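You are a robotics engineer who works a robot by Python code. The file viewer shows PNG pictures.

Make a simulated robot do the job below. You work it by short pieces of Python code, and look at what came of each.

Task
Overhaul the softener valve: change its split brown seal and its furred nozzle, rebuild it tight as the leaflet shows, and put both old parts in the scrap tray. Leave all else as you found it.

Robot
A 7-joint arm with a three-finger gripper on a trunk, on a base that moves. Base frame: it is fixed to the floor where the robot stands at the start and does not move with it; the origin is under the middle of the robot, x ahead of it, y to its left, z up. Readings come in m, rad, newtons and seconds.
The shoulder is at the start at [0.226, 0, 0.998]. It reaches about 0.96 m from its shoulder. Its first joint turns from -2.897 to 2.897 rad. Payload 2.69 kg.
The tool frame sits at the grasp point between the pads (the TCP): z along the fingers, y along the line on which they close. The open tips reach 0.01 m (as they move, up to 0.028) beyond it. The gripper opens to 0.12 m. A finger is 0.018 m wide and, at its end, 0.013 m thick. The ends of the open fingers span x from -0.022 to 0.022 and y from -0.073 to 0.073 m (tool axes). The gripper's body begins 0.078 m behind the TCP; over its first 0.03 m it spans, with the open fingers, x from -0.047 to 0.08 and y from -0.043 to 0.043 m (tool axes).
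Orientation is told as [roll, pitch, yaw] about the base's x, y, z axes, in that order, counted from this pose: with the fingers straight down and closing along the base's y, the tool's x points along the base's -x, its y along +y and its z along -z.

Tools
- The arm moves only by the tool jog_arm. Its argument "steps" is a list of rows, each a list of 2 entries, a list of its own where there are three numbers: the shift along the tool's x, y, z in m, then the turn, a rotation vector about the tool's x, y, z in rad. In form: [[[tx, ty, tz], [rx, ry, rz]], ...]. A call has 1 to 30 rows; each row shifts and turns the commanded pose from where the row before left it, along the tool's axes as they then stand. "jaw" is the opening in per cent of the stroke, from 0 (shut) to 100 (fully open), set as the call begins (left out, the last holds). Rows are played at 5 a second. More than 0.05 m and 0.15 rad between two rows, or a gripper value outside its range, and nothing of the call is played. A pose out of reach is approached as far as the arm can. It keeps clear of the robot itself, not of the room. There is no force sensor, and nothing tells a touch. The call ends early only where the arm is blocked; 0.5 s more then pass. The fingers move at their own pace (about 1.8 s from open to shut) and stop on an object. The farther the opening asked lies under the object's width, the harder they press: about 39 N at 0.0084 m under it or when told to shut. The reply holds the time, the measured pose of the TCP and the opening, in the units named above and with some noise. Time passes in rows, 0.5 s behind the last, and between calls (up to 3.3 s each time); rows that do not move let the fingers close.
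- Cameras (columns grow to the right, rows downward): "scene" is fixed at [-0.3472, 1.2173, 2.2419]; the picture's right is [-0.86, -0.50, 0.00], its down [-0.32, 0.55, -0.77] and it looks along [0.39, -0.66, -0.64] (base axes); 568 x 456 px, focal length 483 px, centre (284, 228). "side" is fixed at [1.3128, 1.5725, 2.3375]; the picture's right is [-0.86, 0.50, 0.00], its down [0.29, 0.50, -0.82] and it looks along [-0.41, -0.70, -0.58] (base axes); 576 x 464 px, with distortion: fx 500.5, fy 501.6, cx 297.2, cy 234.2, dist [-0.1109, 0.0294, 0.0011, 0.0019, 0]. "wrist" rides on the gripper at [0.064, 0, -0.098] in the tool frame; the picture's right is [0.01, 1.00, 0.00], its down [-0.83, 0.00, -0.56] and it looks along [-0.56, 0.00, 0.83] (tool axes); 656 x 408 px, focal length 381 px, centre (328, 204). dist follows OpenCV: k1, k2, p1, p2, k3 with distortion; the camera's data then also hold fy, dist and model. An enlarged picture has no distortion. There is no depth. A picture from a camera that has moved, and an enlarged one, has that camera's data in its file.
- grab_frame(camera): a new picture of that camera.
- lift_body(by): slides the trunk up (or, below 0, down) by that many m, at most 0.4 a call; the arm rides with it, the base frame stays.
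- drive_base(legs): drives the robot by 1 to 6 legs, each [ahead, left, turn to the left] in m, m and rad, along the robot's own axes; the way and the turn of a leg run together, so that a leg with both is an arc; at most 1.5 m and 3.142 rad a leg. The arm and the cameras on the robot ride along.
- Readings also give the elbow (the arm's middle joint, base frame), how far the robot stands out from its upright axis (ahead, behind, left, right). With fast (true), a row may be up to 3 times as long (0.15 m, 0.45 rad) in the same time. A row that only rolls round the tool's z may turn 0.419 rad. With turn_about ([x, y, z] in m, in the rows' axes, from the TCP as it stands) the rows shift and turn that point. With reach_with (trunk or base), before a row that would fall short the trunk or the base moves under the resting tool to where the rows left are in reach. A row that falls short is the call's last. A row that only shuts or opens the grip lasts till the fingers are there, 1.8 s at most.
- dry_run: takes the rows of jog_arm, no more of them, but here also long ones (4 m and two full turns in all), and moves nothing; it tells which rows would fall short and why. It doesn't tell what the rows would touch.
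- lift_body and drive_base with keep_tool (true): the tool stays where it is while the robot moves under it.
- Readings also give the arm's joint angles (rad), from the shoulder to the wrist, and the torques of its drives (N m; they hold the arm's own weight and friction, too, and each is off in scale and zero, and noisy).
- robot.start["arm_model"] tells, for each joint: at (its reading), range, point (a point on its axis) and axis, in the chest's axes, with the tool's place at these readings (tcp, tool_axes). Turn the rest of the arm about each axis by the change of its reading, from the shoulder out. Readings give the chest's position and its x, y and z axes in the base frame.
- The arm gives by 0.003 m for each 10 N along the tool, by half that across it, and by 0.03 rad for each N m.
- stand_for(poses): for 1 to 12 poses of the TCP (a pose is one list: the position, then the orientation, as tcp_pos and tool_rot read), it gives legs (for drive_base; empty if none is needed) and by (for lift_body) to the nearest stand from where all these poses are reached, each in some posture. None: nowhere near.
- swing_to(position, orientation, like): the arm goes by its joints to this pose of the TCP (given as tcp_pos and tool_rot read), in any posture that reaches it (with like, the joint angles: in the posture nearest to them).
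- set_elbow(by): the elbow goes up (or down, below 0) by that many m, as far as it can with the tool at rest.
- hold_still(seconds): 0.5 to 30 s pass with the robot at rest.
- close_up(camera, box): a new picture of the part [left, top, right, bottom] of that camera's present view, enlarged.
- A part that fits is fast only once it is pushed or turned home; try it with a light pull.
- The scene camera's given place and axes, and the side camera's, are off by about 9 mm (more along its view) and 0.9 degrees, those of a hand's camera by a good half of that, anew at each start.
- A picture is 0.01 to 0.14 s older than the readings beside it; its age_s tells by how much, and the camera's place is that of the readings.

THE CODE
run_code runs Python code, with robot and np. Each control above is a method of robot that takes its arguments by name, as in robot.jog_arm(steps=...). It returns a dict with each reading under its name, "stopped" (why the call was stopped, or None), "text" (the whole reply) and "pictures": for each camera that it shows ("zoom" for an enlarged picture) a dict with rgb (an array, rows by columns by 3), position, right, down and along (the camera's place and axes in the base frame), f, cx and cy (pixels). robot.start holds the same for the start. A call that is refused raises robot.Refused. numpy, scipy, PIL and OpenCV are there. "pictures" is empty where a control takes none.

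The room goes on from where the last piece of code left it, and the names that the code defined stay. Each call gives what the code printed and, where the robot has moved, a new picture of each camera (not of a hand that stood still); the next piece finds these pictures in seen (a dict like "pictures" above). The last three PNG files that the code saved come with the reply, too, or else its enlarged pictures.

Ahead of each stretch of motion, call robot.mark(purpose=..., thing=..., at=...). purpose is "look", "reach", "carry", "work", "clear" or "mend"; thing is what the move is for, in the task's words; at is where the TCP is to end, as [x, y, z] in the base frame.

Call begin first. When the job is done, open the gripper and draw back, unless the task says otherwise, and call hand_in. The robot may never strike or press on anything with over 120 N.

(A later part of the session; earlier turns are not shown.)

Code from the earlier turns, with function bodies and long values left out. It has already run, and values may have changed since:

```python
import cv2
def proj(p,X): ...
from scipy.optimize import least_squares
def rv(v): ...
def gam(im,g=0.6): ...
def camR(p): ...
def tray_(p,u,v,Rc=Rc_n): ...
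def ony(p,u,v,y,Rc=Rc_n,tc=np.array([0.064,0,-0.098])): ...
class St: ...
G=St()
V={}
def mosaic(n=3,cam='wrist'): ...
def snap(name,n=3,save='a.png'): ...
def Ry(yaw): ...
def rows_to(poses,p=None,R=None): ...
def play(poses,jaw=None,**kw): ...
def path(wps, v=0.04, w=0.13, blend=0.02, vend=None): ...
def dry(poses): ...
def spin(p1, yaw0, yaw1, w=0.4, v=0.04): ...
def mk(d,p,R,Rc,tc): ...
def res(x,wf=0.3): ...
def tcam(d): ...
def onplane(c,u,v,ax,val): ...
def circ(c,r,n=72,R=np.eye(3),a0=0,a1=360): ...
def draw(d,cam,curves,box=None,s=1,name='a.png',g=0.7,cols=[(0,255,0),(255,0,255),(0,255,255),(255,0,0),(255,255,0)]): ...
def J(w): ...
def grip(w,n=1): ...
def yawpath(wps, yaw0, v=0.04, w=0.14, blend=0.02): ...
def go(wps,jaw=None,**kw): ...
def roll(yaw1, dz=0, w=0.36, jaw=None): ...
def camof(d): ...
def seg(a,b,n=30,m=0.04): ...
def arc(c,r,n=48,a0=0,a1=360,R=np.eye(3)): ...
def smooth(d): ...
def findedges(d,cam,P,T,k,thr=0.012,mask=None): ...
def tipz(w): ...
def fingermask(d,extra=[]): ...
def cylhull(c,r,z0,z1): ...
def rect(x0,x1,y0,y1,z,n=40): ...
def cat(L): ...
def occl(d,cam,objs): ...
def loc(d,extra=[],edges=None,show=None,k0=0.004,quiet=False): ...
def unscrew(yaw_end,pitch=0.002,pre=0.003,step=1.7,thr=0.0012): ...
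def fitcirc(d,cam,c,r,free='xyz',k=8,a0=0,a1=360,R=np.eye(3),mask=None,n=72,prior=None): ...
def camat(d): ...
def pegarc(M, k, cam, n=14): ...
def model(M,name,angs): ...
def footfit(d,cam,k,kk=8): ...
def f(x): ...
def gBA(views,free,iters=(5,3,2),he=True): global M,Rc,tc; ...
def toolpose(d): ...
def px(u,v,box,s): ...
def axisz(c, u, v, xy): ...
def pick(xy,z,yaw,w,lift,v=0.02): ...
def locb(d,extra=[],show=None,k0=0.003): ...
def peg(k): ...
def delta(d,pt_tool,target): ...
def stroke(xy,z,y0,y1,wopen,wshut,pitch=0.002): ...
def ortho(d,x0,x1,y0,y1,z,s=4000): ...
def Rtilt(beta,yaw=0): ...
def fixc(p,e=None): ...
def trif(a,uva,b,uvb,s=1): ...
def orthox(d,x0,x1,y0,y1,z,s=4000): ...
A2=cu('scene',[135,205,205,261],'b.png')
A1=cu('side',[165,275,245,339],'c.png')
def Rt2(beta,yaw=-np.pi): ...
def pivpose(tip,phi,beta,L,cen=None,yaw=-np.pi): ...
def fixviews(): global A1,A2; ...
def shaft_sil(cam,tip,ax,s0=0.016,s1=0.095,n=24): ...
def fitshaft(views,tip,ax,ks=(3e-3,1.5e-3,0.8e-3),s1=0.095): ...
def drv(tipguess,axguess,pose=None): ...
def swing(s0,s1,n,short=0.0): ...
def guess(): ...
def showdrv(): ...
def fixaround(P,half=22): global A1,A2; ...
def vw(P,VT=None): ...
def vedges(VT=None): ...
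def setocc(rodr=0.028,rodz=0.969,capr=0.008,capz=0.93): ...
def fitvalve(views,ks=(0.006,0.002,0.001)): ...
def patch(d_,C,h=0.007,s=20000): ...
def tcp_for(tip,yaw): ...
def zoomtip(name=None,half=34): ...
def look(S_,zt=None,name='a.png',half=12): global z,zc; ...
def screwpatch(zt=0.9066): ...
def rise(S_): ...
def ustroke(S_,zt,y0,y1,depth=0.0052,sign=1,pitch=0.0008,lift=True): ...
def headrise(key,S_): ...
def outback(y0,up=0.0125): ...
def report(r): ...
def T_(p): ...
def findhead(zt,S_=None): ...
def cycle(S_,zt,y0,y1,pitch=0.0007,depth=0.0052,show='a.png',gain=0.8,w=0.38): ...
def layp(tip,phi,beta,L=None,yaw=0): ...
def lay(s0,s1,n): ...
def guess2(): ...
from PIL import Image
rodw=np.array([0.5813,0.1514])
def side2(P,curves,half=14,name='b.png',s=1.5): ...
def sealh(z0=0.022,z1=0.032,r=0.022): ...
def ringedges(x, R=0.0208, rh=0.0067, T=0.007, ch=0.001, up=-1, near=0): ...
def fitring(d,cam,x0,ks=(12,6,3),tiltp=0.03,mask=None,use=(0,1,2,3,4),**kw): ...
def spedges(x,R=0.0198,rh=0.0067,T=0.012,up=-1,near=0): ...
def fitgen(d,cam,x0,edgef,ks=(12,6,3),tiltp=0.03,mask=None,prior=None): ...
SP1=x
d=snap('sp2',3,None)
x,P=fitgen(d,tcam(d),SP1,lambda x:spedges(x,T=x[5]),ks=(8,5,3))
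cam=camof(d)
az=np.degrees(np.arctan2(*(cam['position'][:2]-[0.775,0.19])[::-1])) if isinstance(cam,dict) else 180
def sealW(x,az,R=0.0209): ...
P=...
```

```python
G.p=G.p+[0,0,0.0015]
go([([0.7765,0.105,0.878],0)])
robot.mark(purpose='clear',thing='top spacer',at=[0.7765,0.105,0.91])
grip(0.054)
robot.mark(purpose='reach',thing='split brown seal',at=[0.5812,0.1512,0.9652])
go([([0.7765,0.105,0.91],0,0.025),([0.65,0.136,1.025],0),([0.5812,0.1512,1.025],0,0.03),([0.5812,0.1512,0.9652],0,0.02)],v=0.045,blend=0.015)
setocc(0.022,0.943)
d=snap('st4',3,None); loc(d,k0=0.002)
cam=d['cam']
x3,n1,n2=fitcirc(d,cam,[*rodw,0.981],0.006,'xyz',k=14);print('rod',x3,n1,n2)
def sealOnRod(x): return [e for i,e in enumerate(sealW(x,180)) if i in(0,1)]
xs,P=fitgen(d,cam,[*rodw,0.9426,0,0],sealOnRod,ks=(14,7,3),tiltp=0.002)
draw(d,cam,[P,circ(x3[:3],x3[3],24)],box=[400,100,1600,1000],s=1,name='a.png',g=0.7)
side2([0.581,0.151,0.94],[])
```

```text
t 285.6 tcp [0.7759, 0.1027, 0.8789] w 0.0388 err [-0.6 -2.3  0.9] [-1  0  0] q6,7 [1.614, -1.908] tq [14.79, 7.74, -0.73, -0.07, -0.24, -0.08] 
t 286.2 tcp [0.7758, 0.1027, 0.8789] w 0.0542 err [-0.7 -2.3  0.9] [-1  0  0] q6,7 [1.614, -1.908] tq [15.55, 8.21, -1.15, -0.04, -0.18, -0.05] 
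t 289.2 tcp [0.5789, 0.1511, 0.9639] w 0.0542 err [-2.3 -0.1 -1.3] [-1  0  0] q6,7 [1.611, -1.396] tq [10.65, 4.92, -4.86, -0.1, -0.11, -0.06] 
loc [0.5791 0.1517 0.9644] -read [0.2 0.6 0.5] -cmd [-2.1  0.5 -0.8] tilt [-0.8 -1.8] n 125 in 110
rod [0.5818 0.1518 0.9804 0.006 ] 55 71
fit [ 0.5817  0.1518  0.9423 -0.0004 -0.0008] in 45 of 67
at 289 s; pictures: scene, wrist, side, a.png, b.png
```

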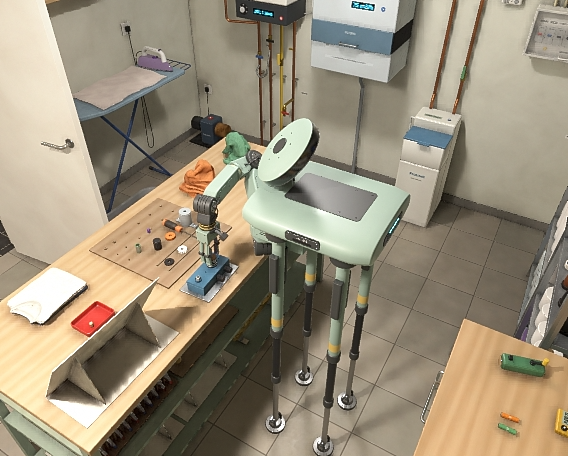

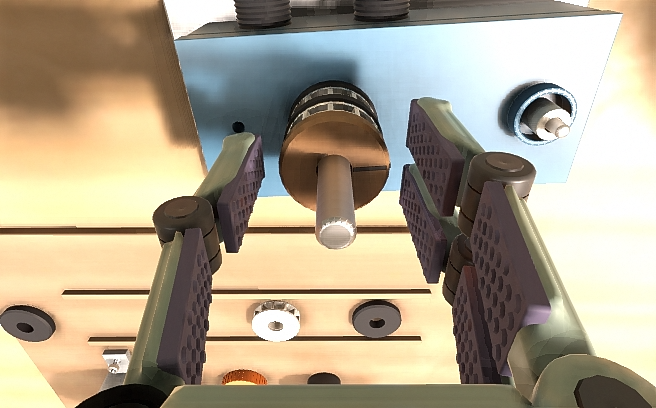

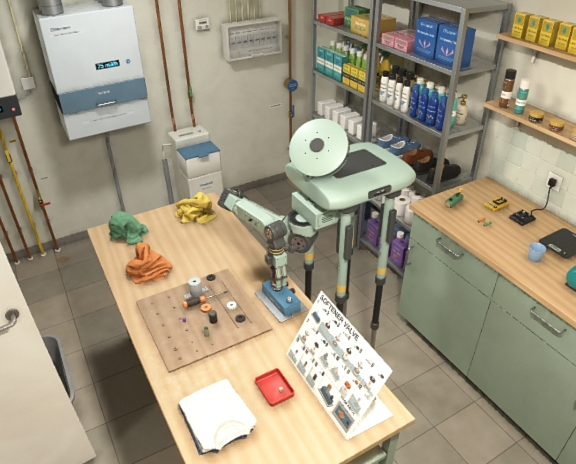

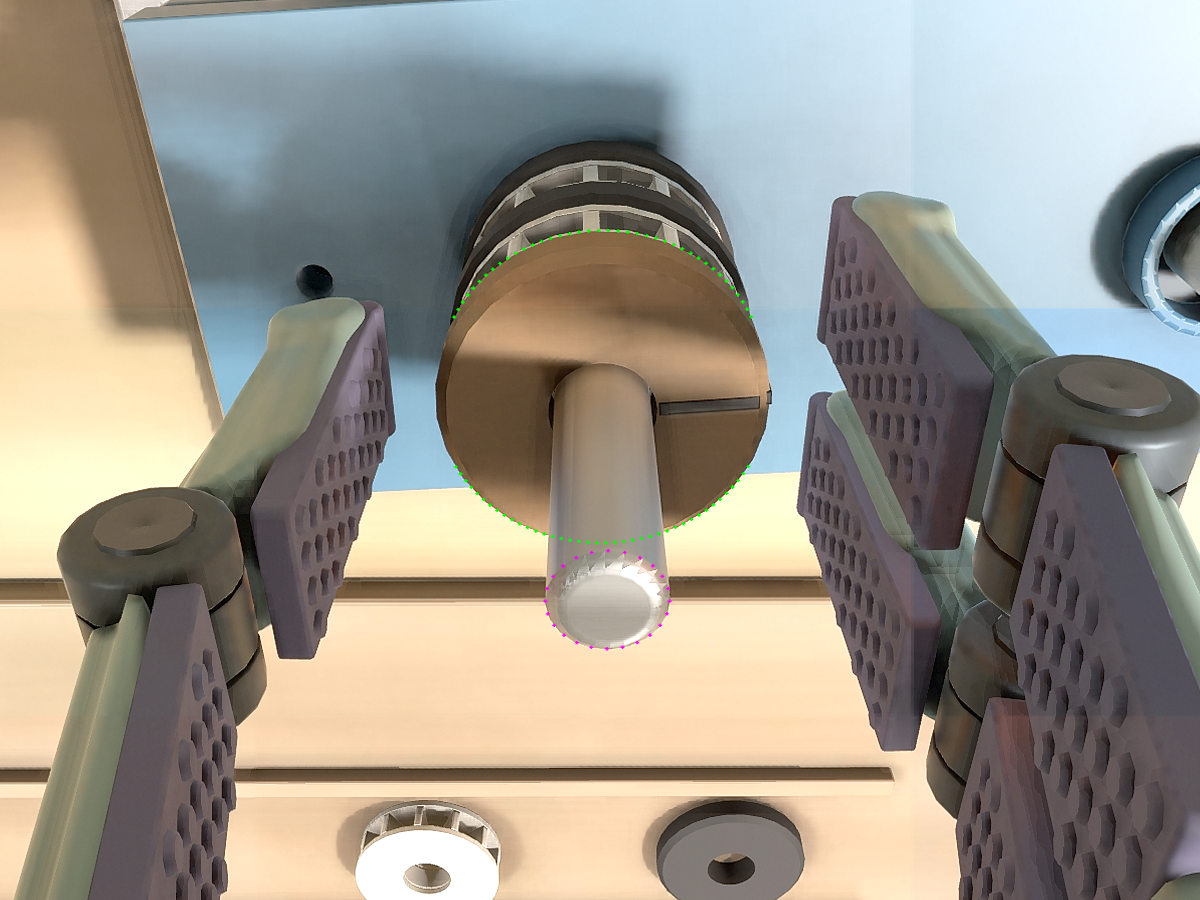

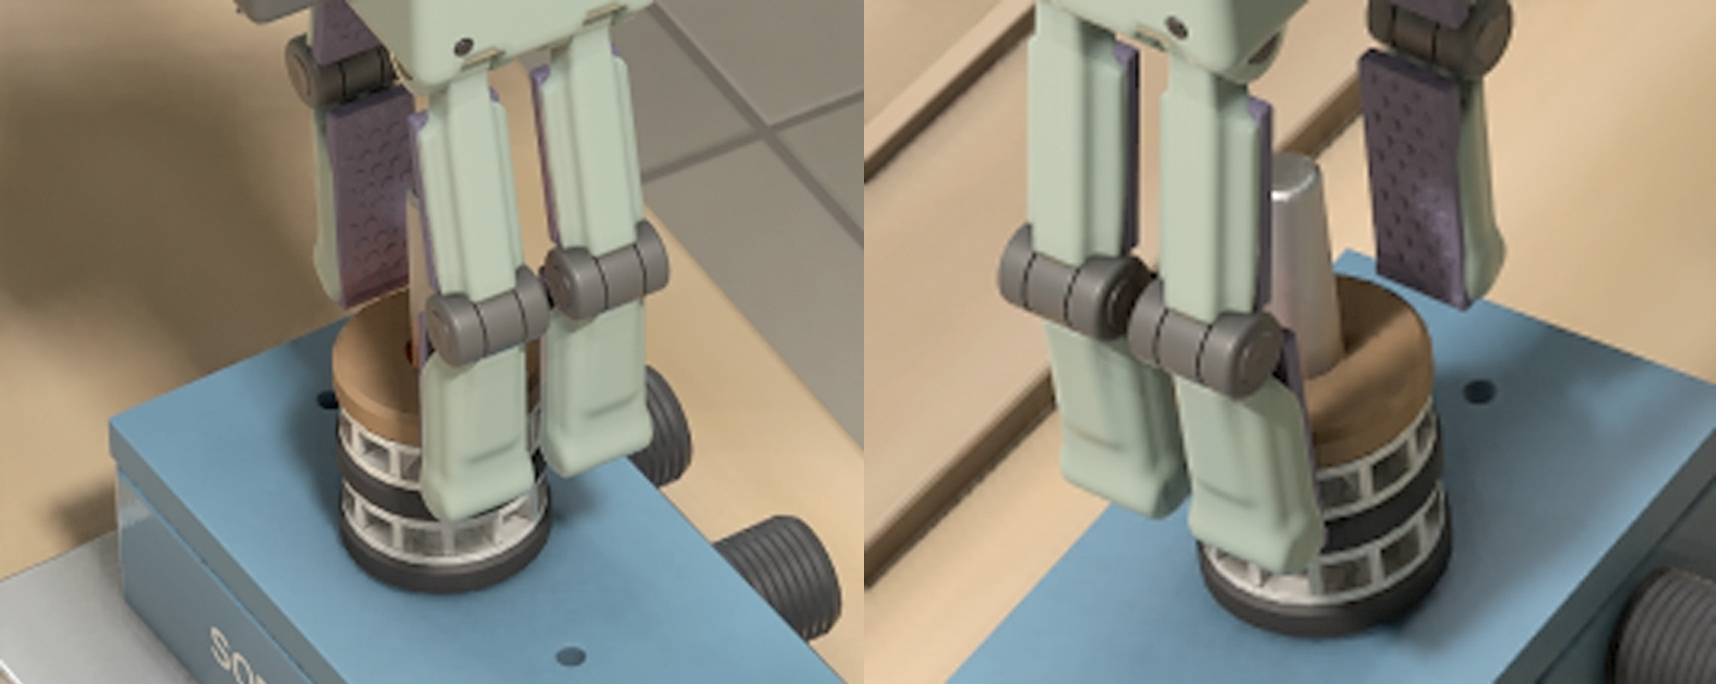

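```python
fixaround(np.array([0.81,0.56,0.85]),half=30)
def grid(A,z,x0,x1,y0,y1,res=0.0003,step=0.02,g=0.8):
    c=fixc(A);xs=np.arange(x1,x0,-res);ys=np.arange(y1,y0,-res)
    X,Y=np.meshgrid(xs,ys,indexing='ij');uv=proj(c,np.c_[X.ravel(),Y.ravel(),np.full(X.size,z)]).reshape(*X.shape,2).astype(np.float32)-0.5
    im=cv2.remap(gam(A['rgb'],g),uv[...,0],uv[...,1],cv2.INTER_CUBIC)
    for x in np.arange(np.ceil(x0/step)*step,x1,step):
        i=int((x1-x)/res);im[i:i+1,::4]=(0,255,255);cv2.putText(im,'%.2f'%x,(0,i),0,0.45,(0,0,255),1)
    for y in np.arange(np.ceil(y0/step)*step,y1,step):
        j=int((y1-y)/res);im[::4,j:j+1]=(0,255,255);cv2.putText(im,'%.2f'%y,(j,12),0,0.45,(0,0,255),1)
    return im
Image.fromarray(np.vstack([np.hstack([grid(A,z,0.73,0.90,0.46,0.66) for A in (A1,A2)]) for z in (0.843,0.864)])).save('a.png')
```

```text
at 289 s; pictures: a.png
```

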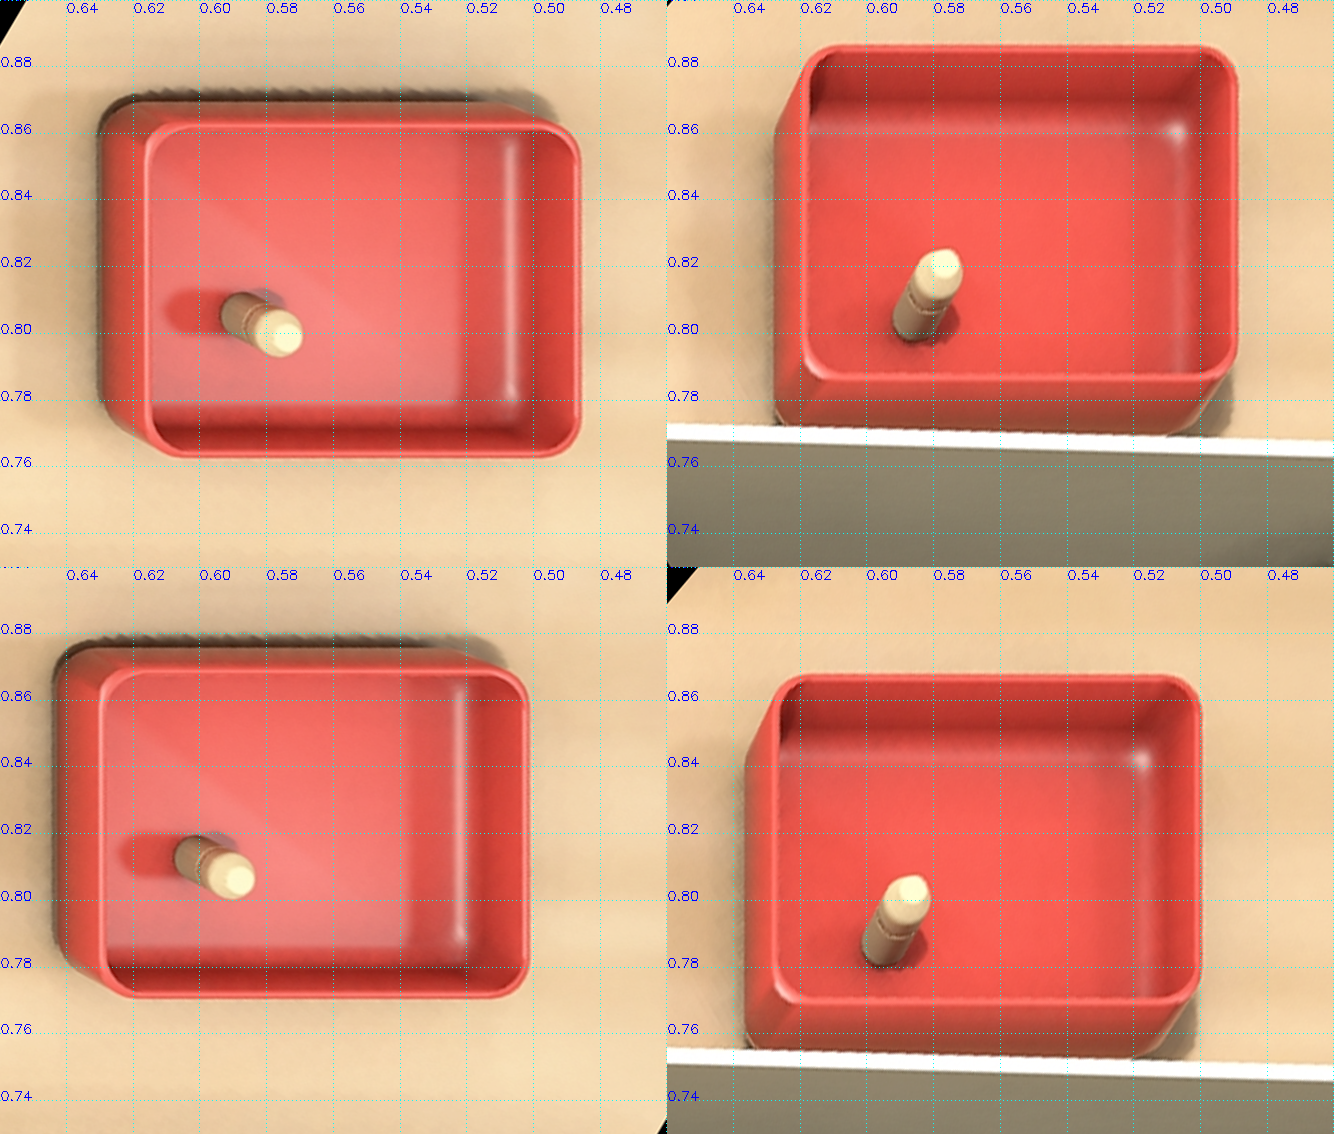

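```python
robot.mark(purpose='carry',thing='split brown seal',at=[0.819,0.54,0.876])
go([(G.p+[0.0024,-0.0003,0.0003],0)],jaw=0.0355)
grip(0.0355)
p0=G.p.copy()
go([(p0+[0,0,0.012],0,0.006),([p0[0]-0.0005,p0[1],1.024],0,0.02)])
d=snap('b1',3,None); loc(d,[sealh()],k0=0.002)
def sealT(x): return ringedges(x,R=0.0209,rh=0.0067,T=0.0075,ch=0.0012)
x,P=fitgen(d,tcam(d),[0.0003,0.0004,0.0225,0,0],sealT)
draw(d,tcam(d),[P],box=[600,50,1450,750],s=1.3,name='a.png',g=0.8)
side2([0.581,0.151,0.965],[],half=20)
for yw in (1.45,-1.57):
    dry(yawpath([([0.64,0.19,1.024],yw*0.2),([0.78,0.38,0.99],yw),([0.819,0.54,0.93],yw),([0.819,0.54,0.876],yw)],0,v=0.045))
```

```text
t 289.8 tcp [0.582, 0.1508, 0.9658] w 0.0411 err [-1.6 -0.1  0.3] [-1  0  0] q6,7 [1.618, -1.405] tq [11.37, 4.76, -4.75, -0.13, -0.16, -0.02] 
t 290.1 tcp [0.582, 0.1508, 0.9658] w 0.0408 err [-1.6 -0.1  0.3] [-1  0  0] q6,7 [1.618, -1.405] tq [11.29, 4.66, -4.27, -0.06, -0.15, -0.06] 
t 291.6 tcp [0.5809, 0.1505, 1.0258] w 0.0408 err [-2.2 -0.4  1.8] [1 0 0] q6,7 [1.719, -1.424] tq [11.24, 4.17, -5.13, -0.02, -0.11, -0.04] 
loc [0.5824 0.151  1.0235] -read [ 1.5  0.5 -2.3] -cmd [-0.7  0.1 -0.5] tilt [-0.7  0.8] n 120 in 111
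fit [ 0.0002  0.0005  0.0232 -0.0077 -0.0031] in 117 of 144
would fall short: row 12, 13, 14, 15 (row 12: joint 6, 7 at its end (1 is at the shoulder); short by 0.02 m and 0.017 rad; another posture of the arm reaches the last pose; with reach_with the robot looks for a place from which the rows are in reach)
every row is in reach
at 292 s; pictures: scene, wrist, side, a.png, b.png
```

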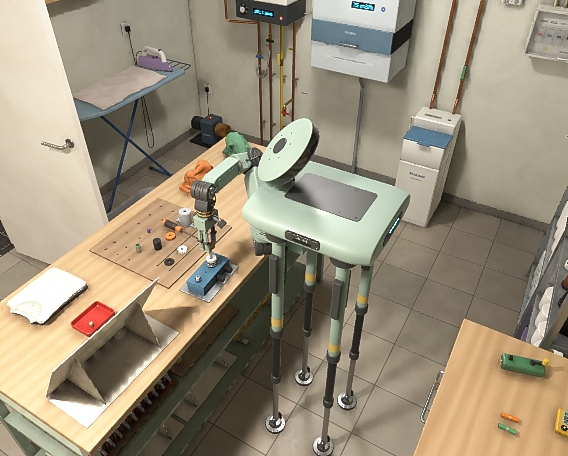

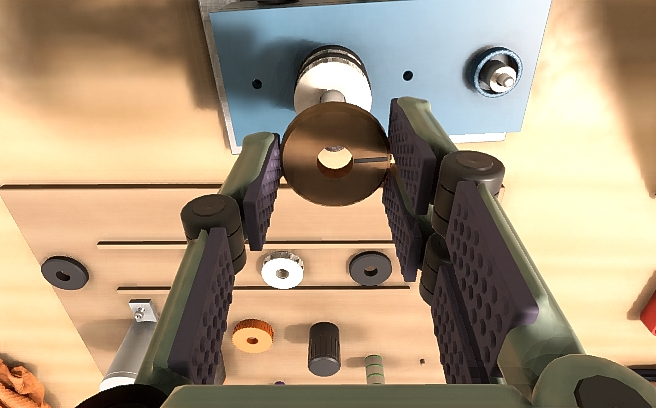

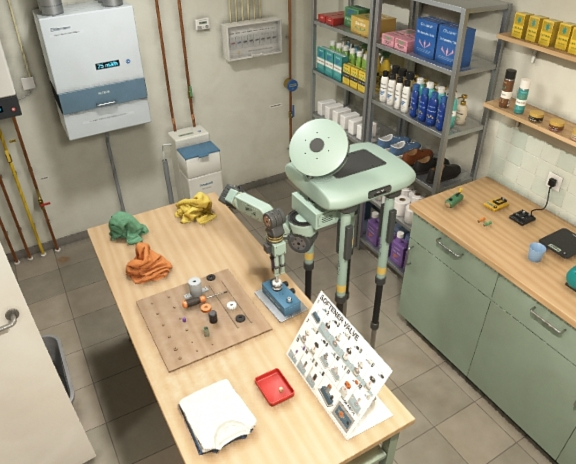

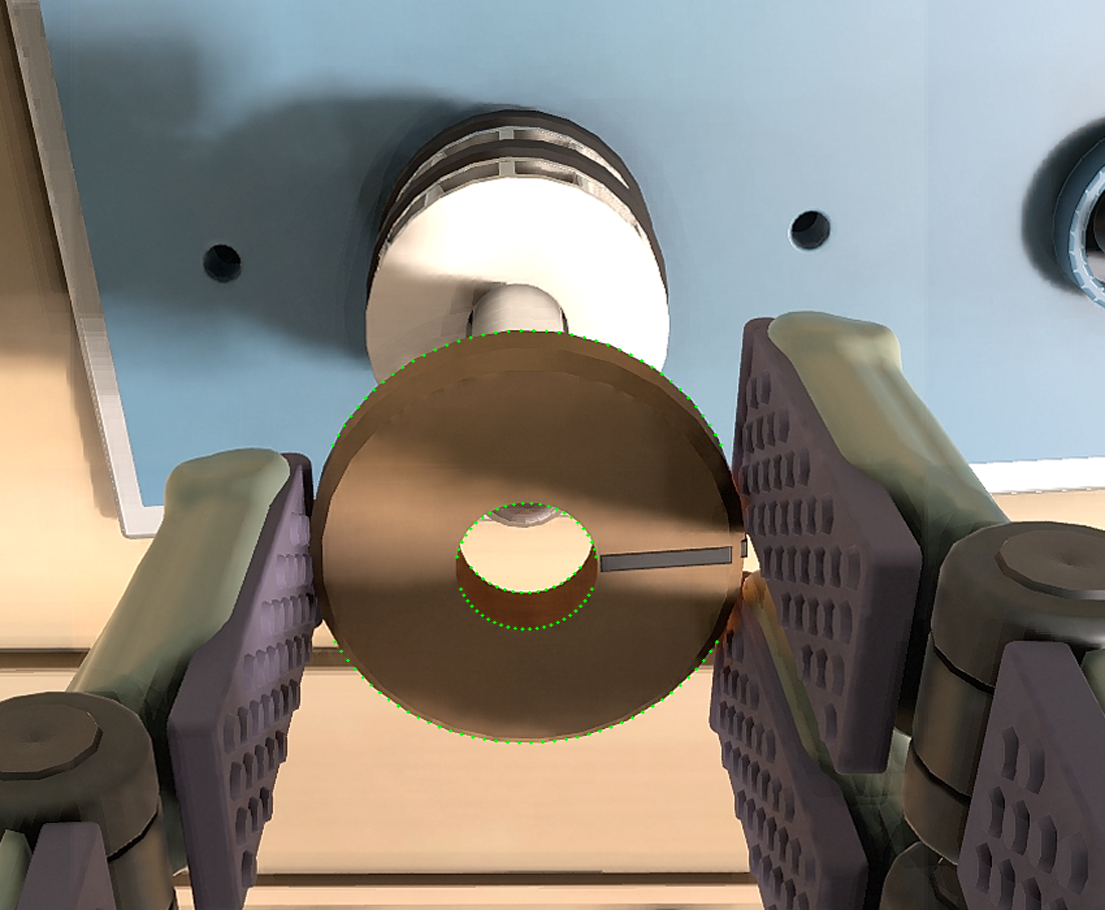

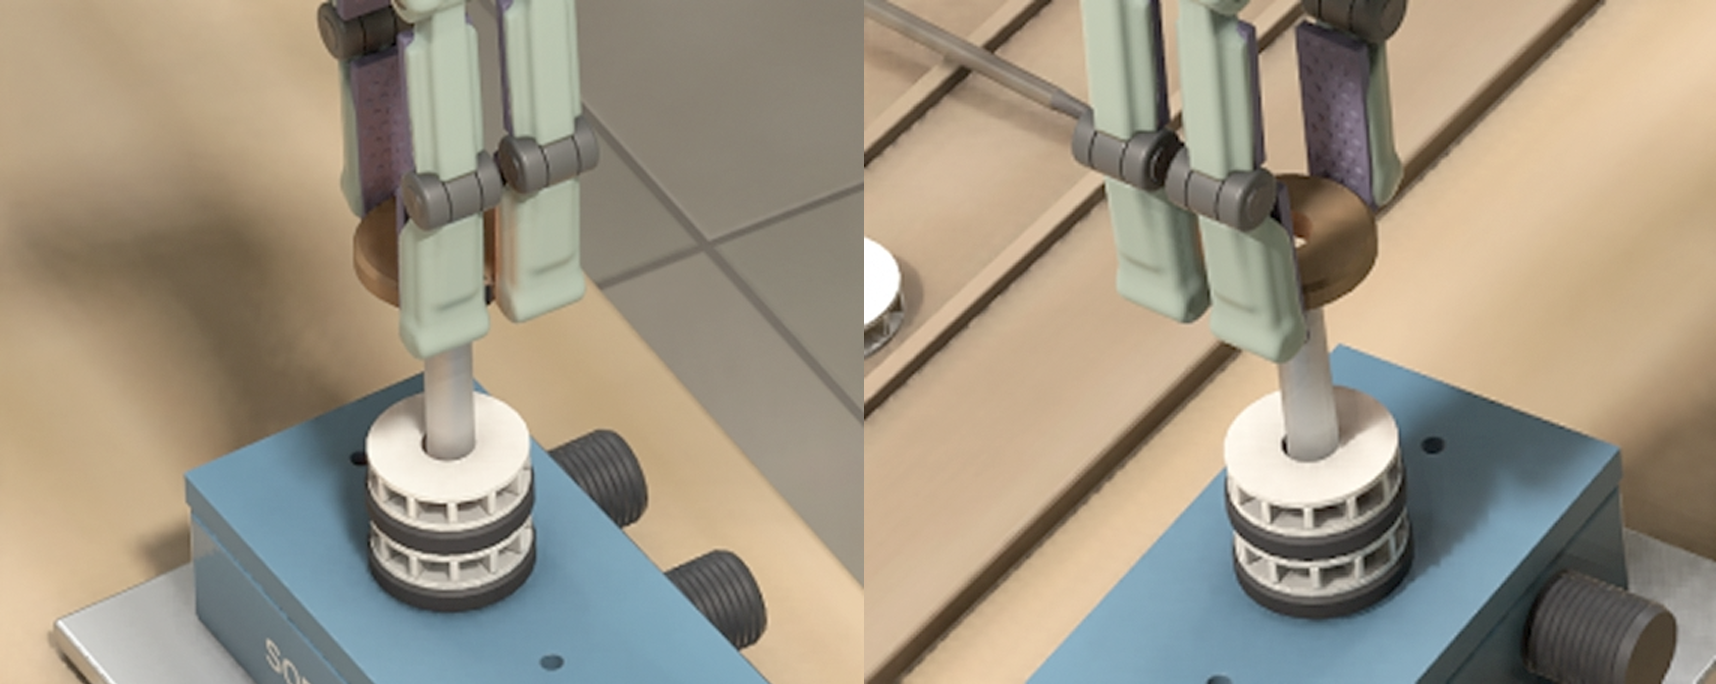

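```python
G.p=G.p+[-0.0015,0,0.001]
robot.mark(purpose='carry',thing='split brown seal',at=[0.819,0.54,0.876])
yw=-np.pi/2
r=go([([0.64,0.19,1.024],yw*0.2),([0.79,0.38,0.99],yw),([0.819,0.54,0.935],yw),([0.819,0.54,0.902],yw,0.02)],v=0.045)
print(r['elbow'] if 'elbow' in r else [k for k in r])
d=snap('b2',2,None);cam=camof(d)
rim=np.array([[0.772,0.503,0.864],[0.866,0.503,0.864],[0.866,0.627,0.864],[0.772,0.627,0.864]])
L=np.concatenate([np.linspace(rim[i],rim[(i+1)%4],30) for i in range(4)])
draw(d,cam,[L,circ([0.805,0.587,0.843],0.007,16),circ([0.819,0.54,0.843],0.021,32)],name='a.png',g=0.8)
side2([0.819,0.55,0.87],[],half=26)
```

```text
t 295.6 tcp [0.8163, 0.5379, 0.8984] w 0.0408 err [-2.7 -2.1 -3.6] [1 3 3] q6,7 [1.609, -0.236] tq [24.5, 6.95, -1.41, -0.22, -0.2, -0.07] 
[0.699, 0.1977, 1.1111]
at 296 s; pictures: scene, wrist, side, a.png, b.png
```

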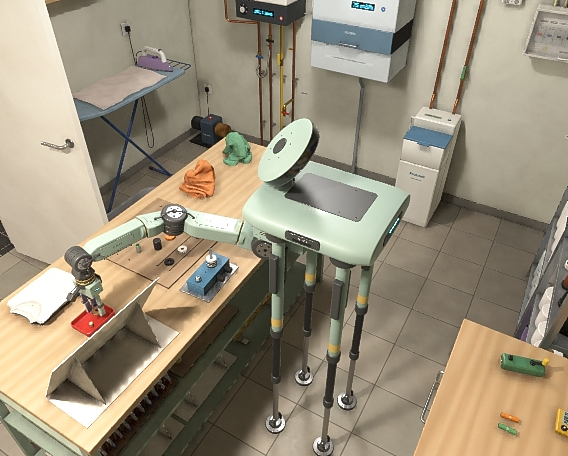

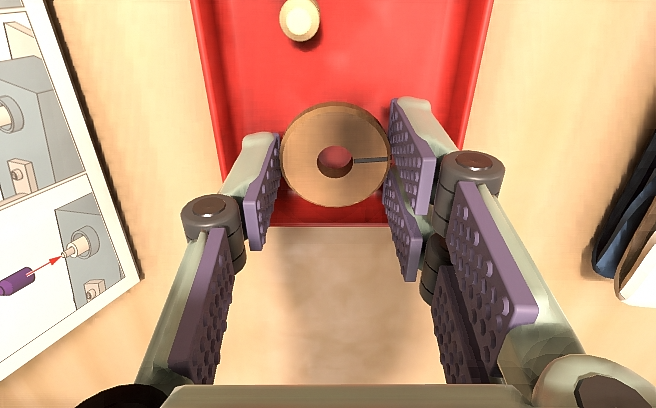

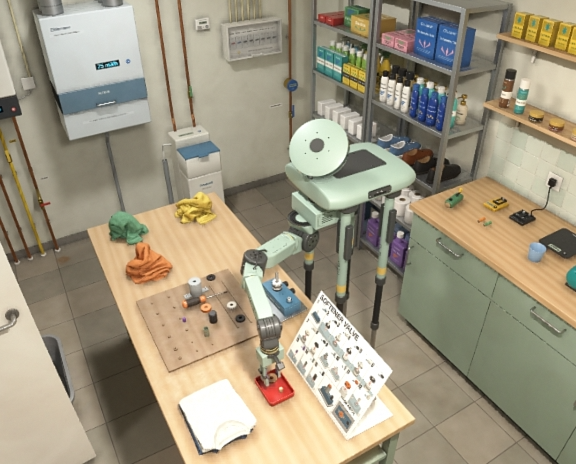

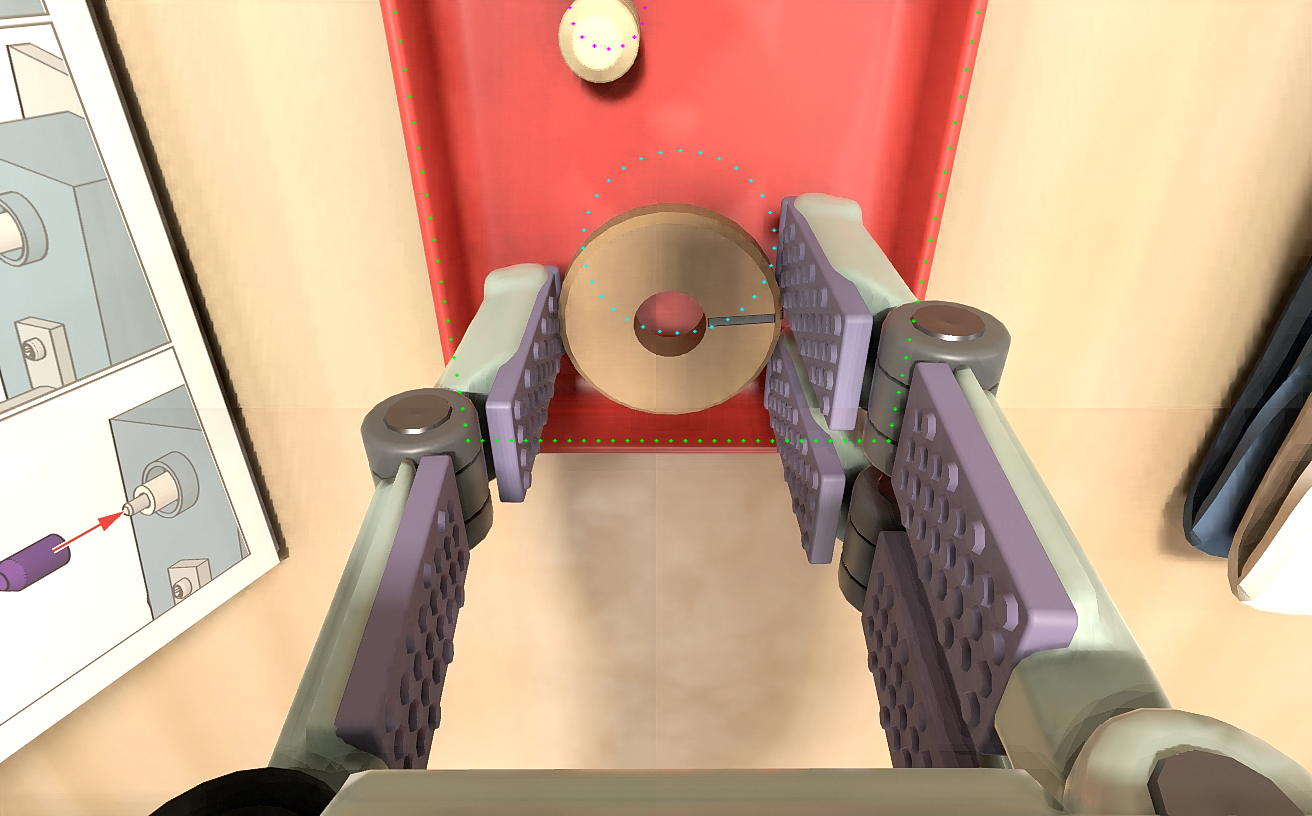

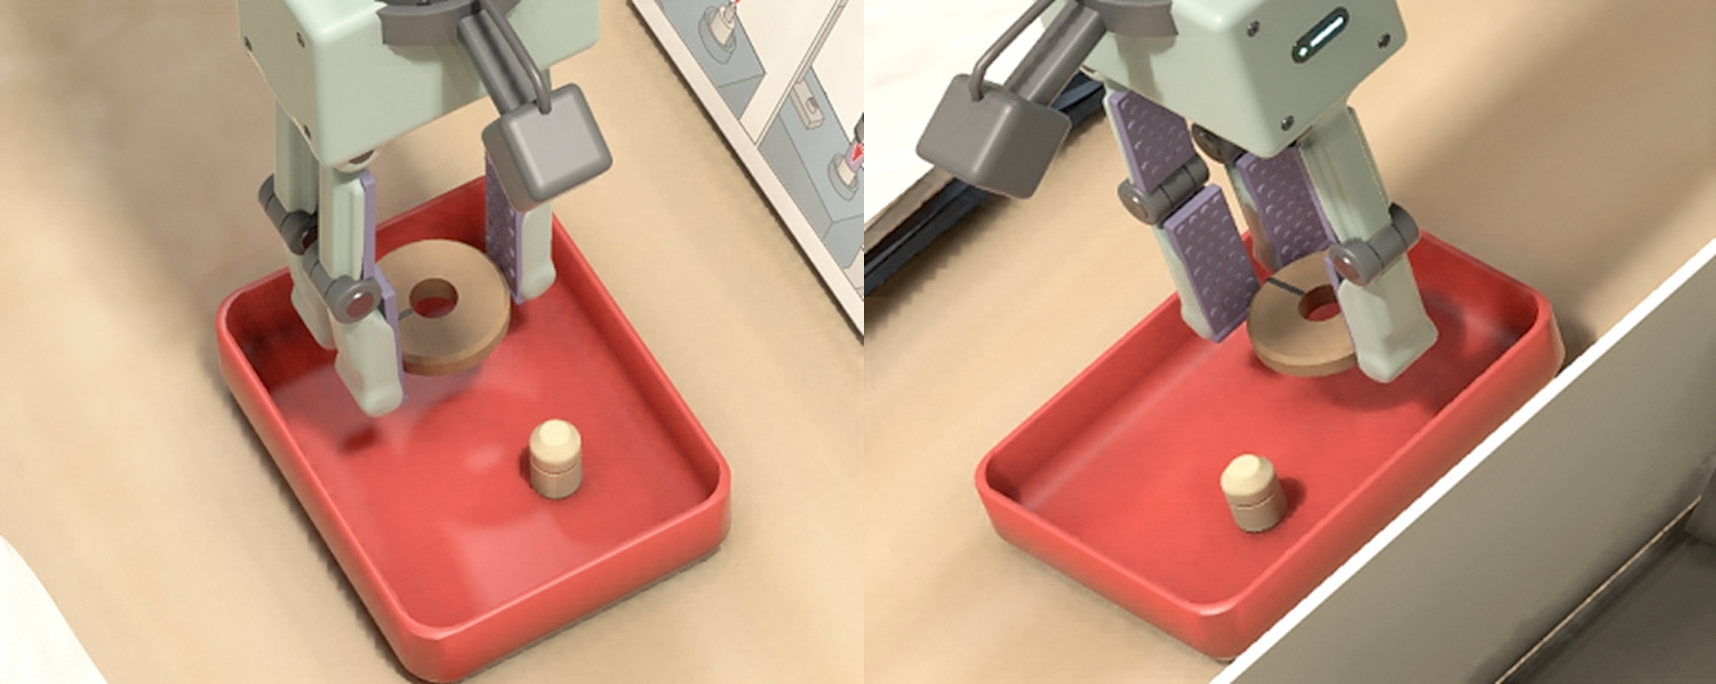

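```python
dd=V['b1'];cam=dd['cam']
az=np.degrees(np.arctan2(*(cam['position'][:2]-[0.781,-0.113])[::-1]))
xs,P=fitgen(dd,cam,[0.781,-0.113,0.854,0,0],lambda x:sealW(x,az),ks=(20,10,5,3),tiltp=0.002)
draw(dd,cam,[P],box=[50,700,350,950],s=3,name='b.png')
G.p=np.array([0.8163,0.5379,0.8984])
go([([0.8185,0.539,0.8752],yw,0.01)])
robot.mark(purpose='clear',thing='split brown seal',at=[0.8185,0.539,0.93])
grip(0.049)
side2([0.819,0.55,0.86],[],half=24,name='c.png')
NS=xs[:2].copy()
if np.linalg.norm(NS-[0.781,-0.113])>0.006: NS=np.array([0.781,-0.113])
print(NS)
```

```text
fit [ 0.7808 -0.1101  0.8555  0.0001 -0.0017] in 118 of 142
t 296.9 tcp [0.8202, 0.5409, 0.8774] w 0.0408 err [1.7 1.9 2.2] [1 3 3] q6,7 [1.583, -0.243] tq [24.99, 6.77, -1.36, -0.06, -0.23, -0.04] 
t 297.4 tcp [0.8201, 0.541, 0.8771] w 0.0495 err [1.6 2.  1.9] [1 3 3] q6,7 [1.583, -0.243] tq [25.58, 7.11, -1.42, -0.08, -0.14, -0.04] 
[ 0.7808 -0.1101]
at 297 s; pictures: scene, wrist, side, b.png, c.png
```

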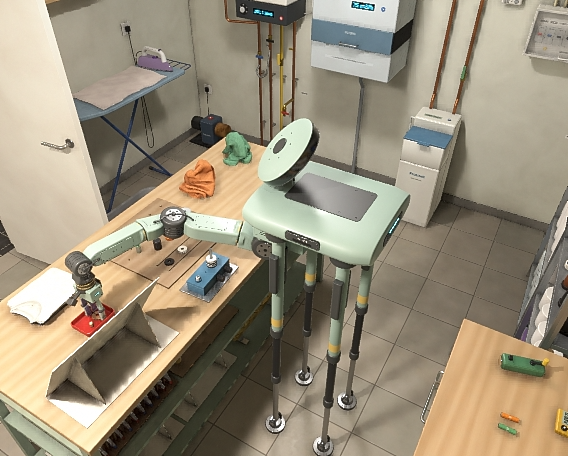

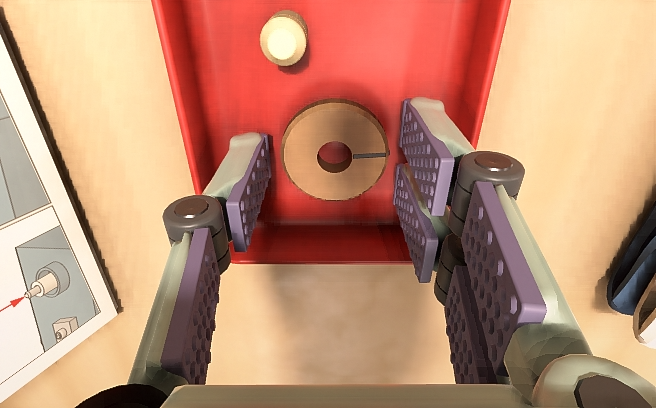

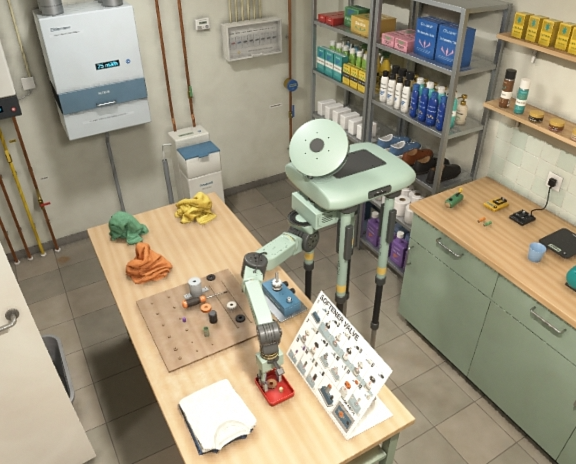

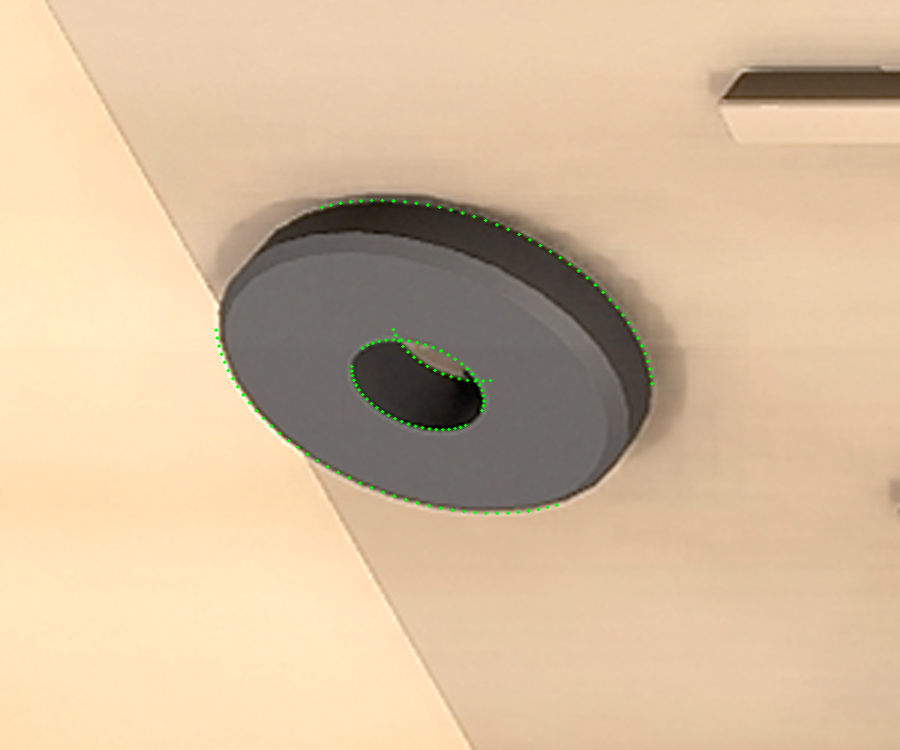

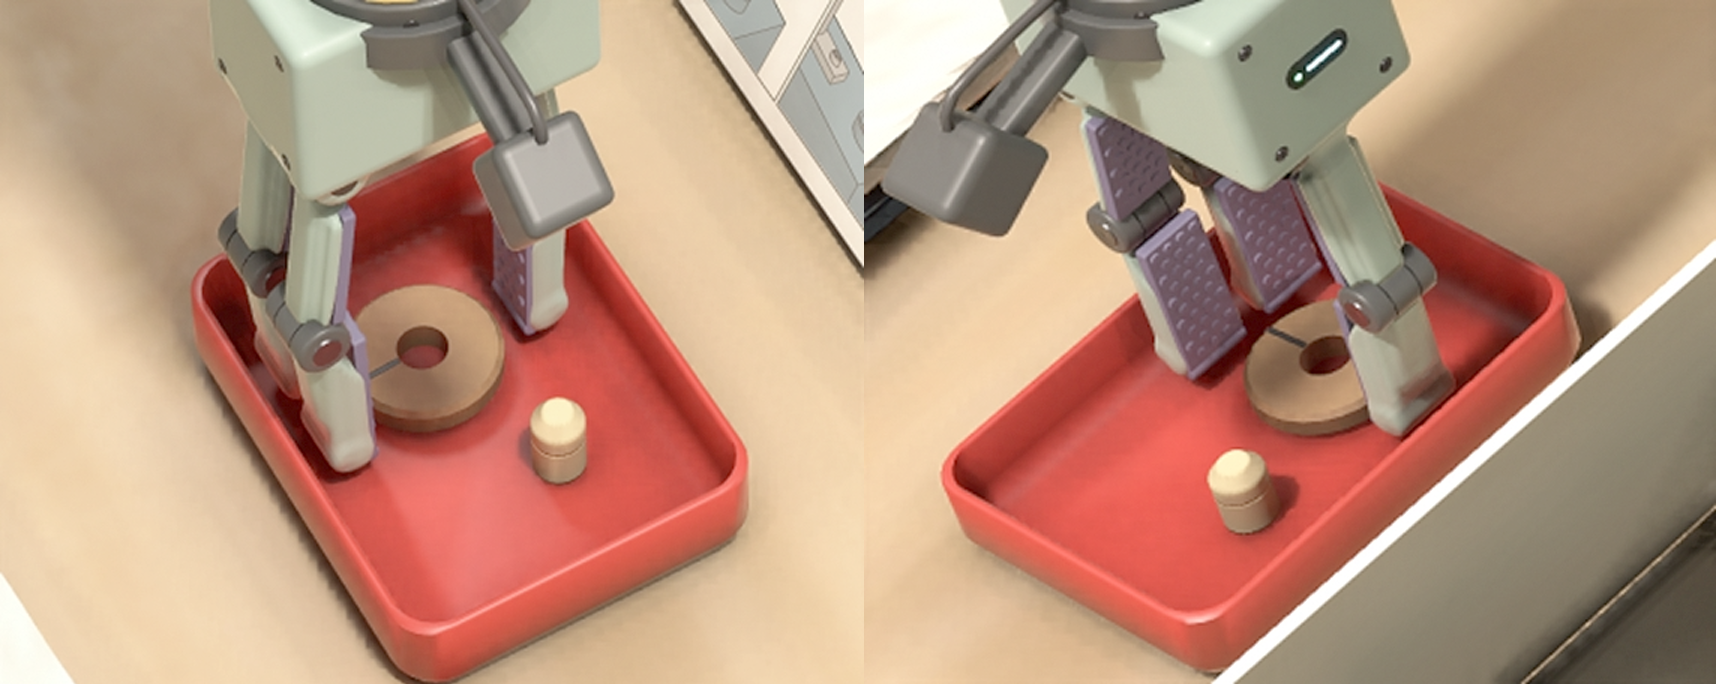

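```python
G.p=np.array([0.8201,0.541,0.8771])
robot.mark(purpose='reach',thing='new black seal',at=[0.7815,-0.1115,0.8775])
go([([0.8195,0.54,0.915],yw,0.025)])
go([([0.817,0.52,0.96],yw),([0.80,0.38,0.985],yw),([0.782,-0.06,0.96],0),([0.7815,-0.1115,0.93],0),([0.7815,-0.1115,0.897],0,0.02)],v=0.047,jaw=0.056)
d=snap('n0',3,None);cam=camof(d)
xs,P=fitgen(d,cam,[*NS,0.8545,0,0],lambda x:sealW(x,180),ks=(30,14,7,3),tiltp=0.002,mask=fingermask(d))
draw(d,cam,[P],box=[400,50,1600,950],name='a.png');print(d['tp'][0])
side2([0.781,-0.11,0.865],[],half=16)
```

```text
t 298.4 tcp [0.8188, 0.5401, 0.916] w 0.0495 err [-0.7  0.1  1. ] [1 3 5] q6,7 [1.637, -0.26] tq [26.04, 6.64, -1.93, -0.07, -0.05, -0.06] 
t 302.8 tcp [0.7835, -0.1111, 0.8966] w 0.0561 err [ 2.   0.4 -0.4] [-1  5  1] q6,7 [1.698, -2.48] tq [16.38, 8.56, -0.92, -0.16, -0.17, 0.0] 
fit [ 0.781  -0.1109  0.855  -0.0001  0.0018] in 120 of 136
[ 0.7841 -0.1114  0.8962]
at 303 s; pictures: scene, wrist, side, a.png, b.png
```

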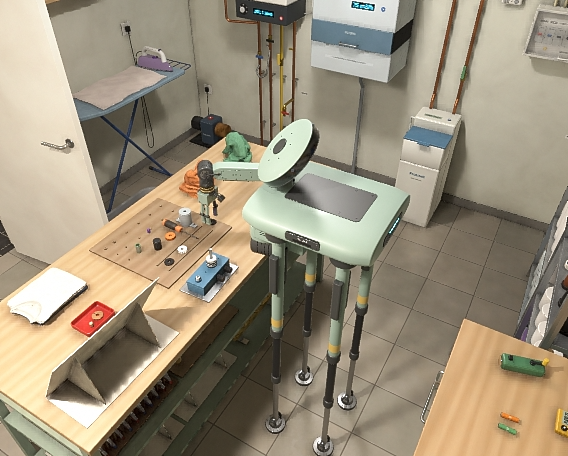

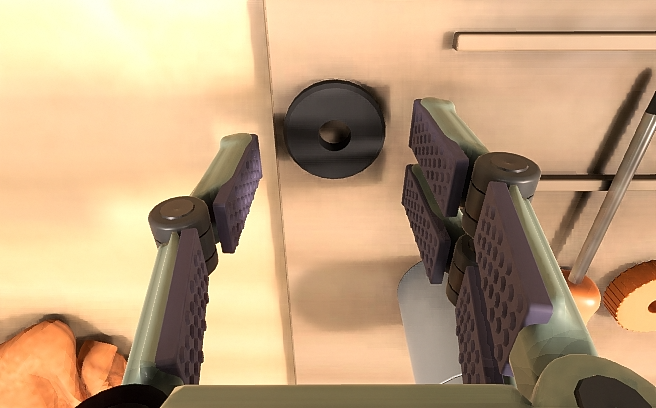

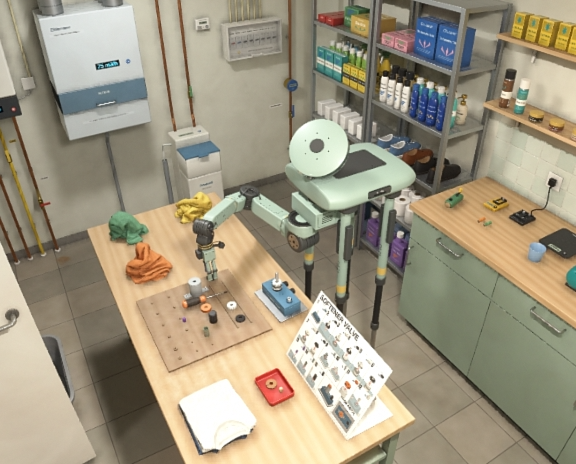

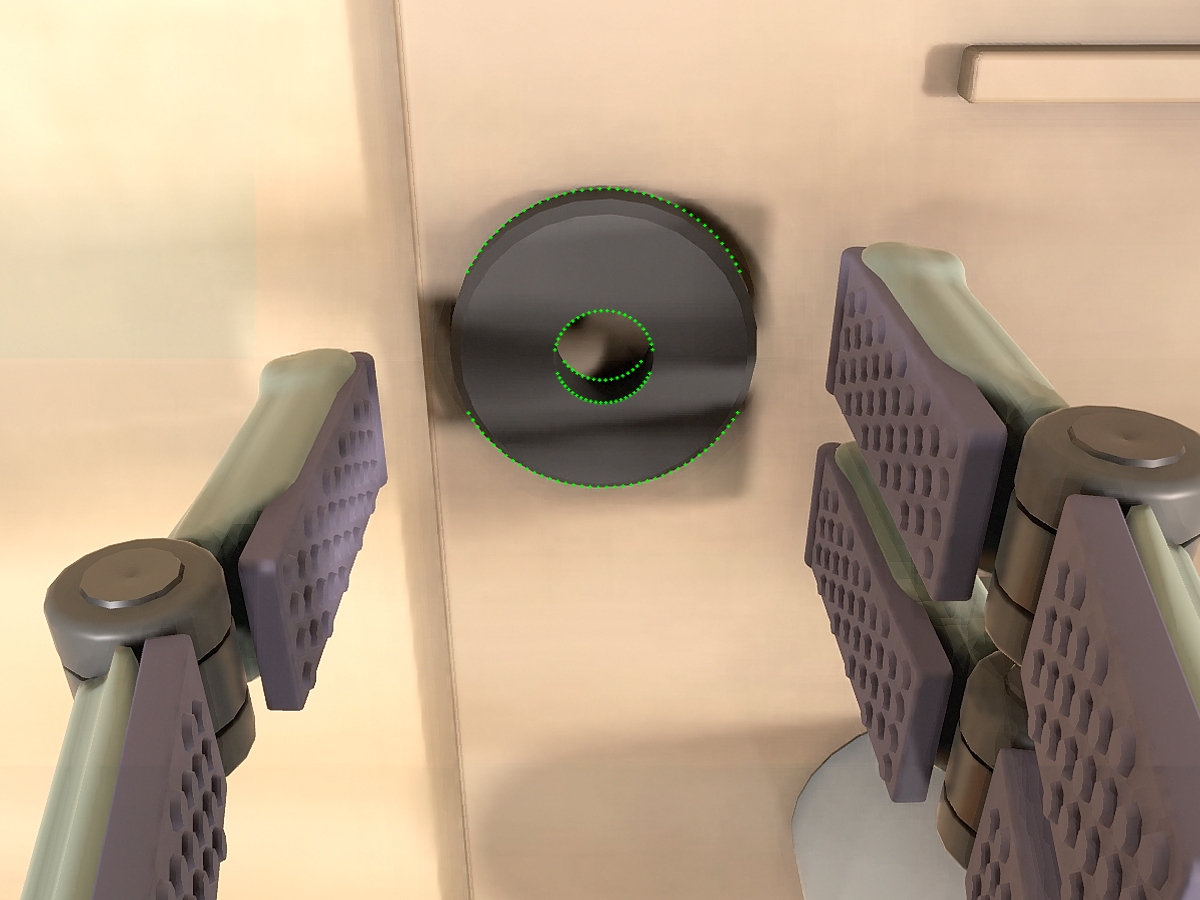

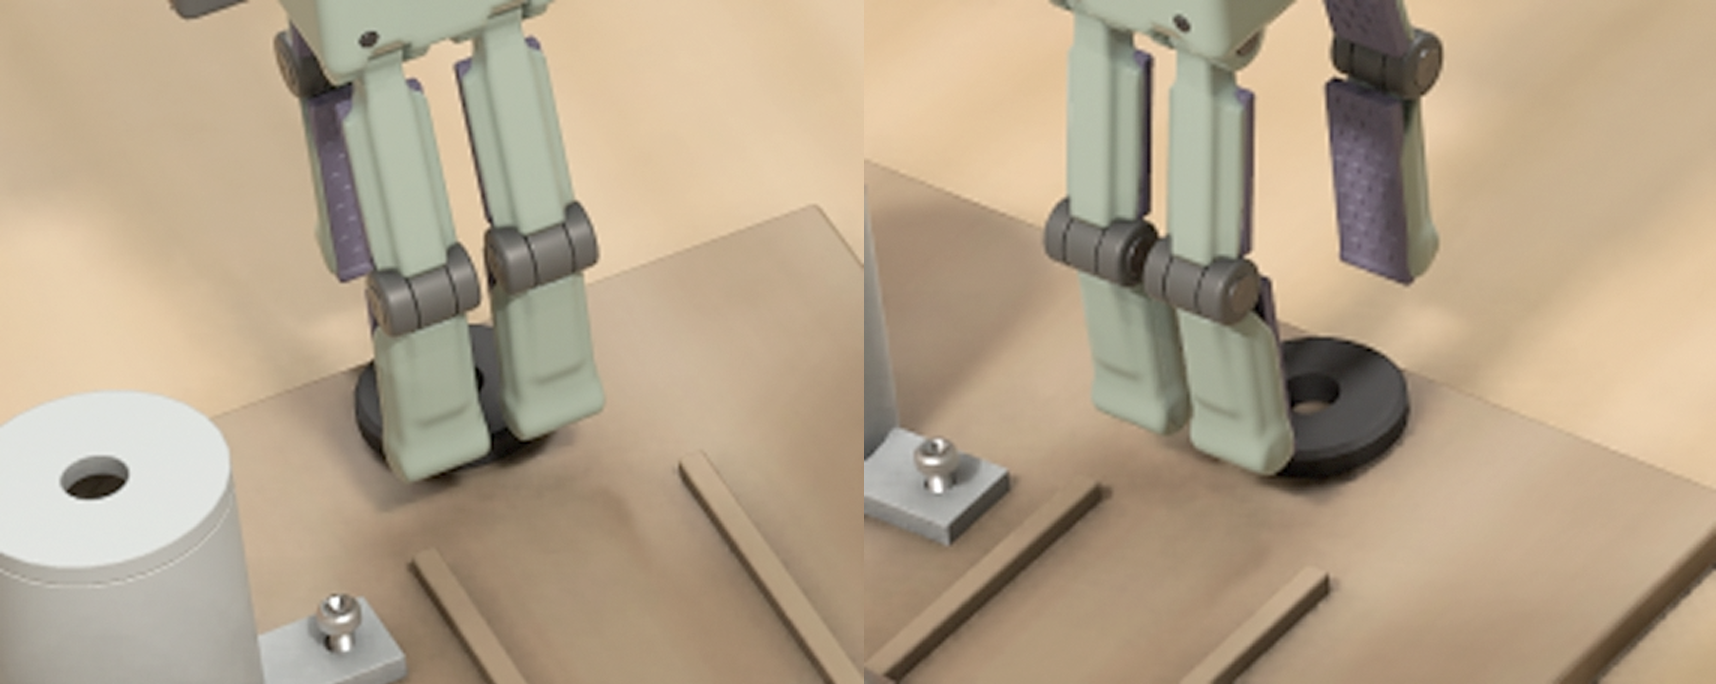

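```python
def sync(d=None):
    G.p=np.array(G.last['tcp_pos']) if d is None else d['tp'][0].copy()
sync(d)
go([([0.7812,-0.1113,0.8778],0,0.008)])
d=snap('n1',3,None);cam=camof(d)
x,P=fitgen(d,tcam(d),[0.0,0.0004,0.0228,0,0],sealT,ks=(20,10,5,3),tiltp=0.005,mask=fingermask(d))
draw(d,tcam(d),[P],box=[400,50,1600,950],name='a.png');print(d['tp'][0])
```

```text
t 303.9 tcp [0.7802, -0.11, 0.8795] w 0.0561 err [-1.   1.3  1.7] [0 8 1] q6,7 [1.677, -2.471] tq [15.98, 8.62, -0.81, -0.12, -0.22, -0.01] 
fit [-0.0006 -0.0008  0.024  -0.0014  0.002 ] in 112 of 135
[ 0.7805 -0.1107  0.8789]
at 304 s; pictures: scene, wrist, side, a.png
```

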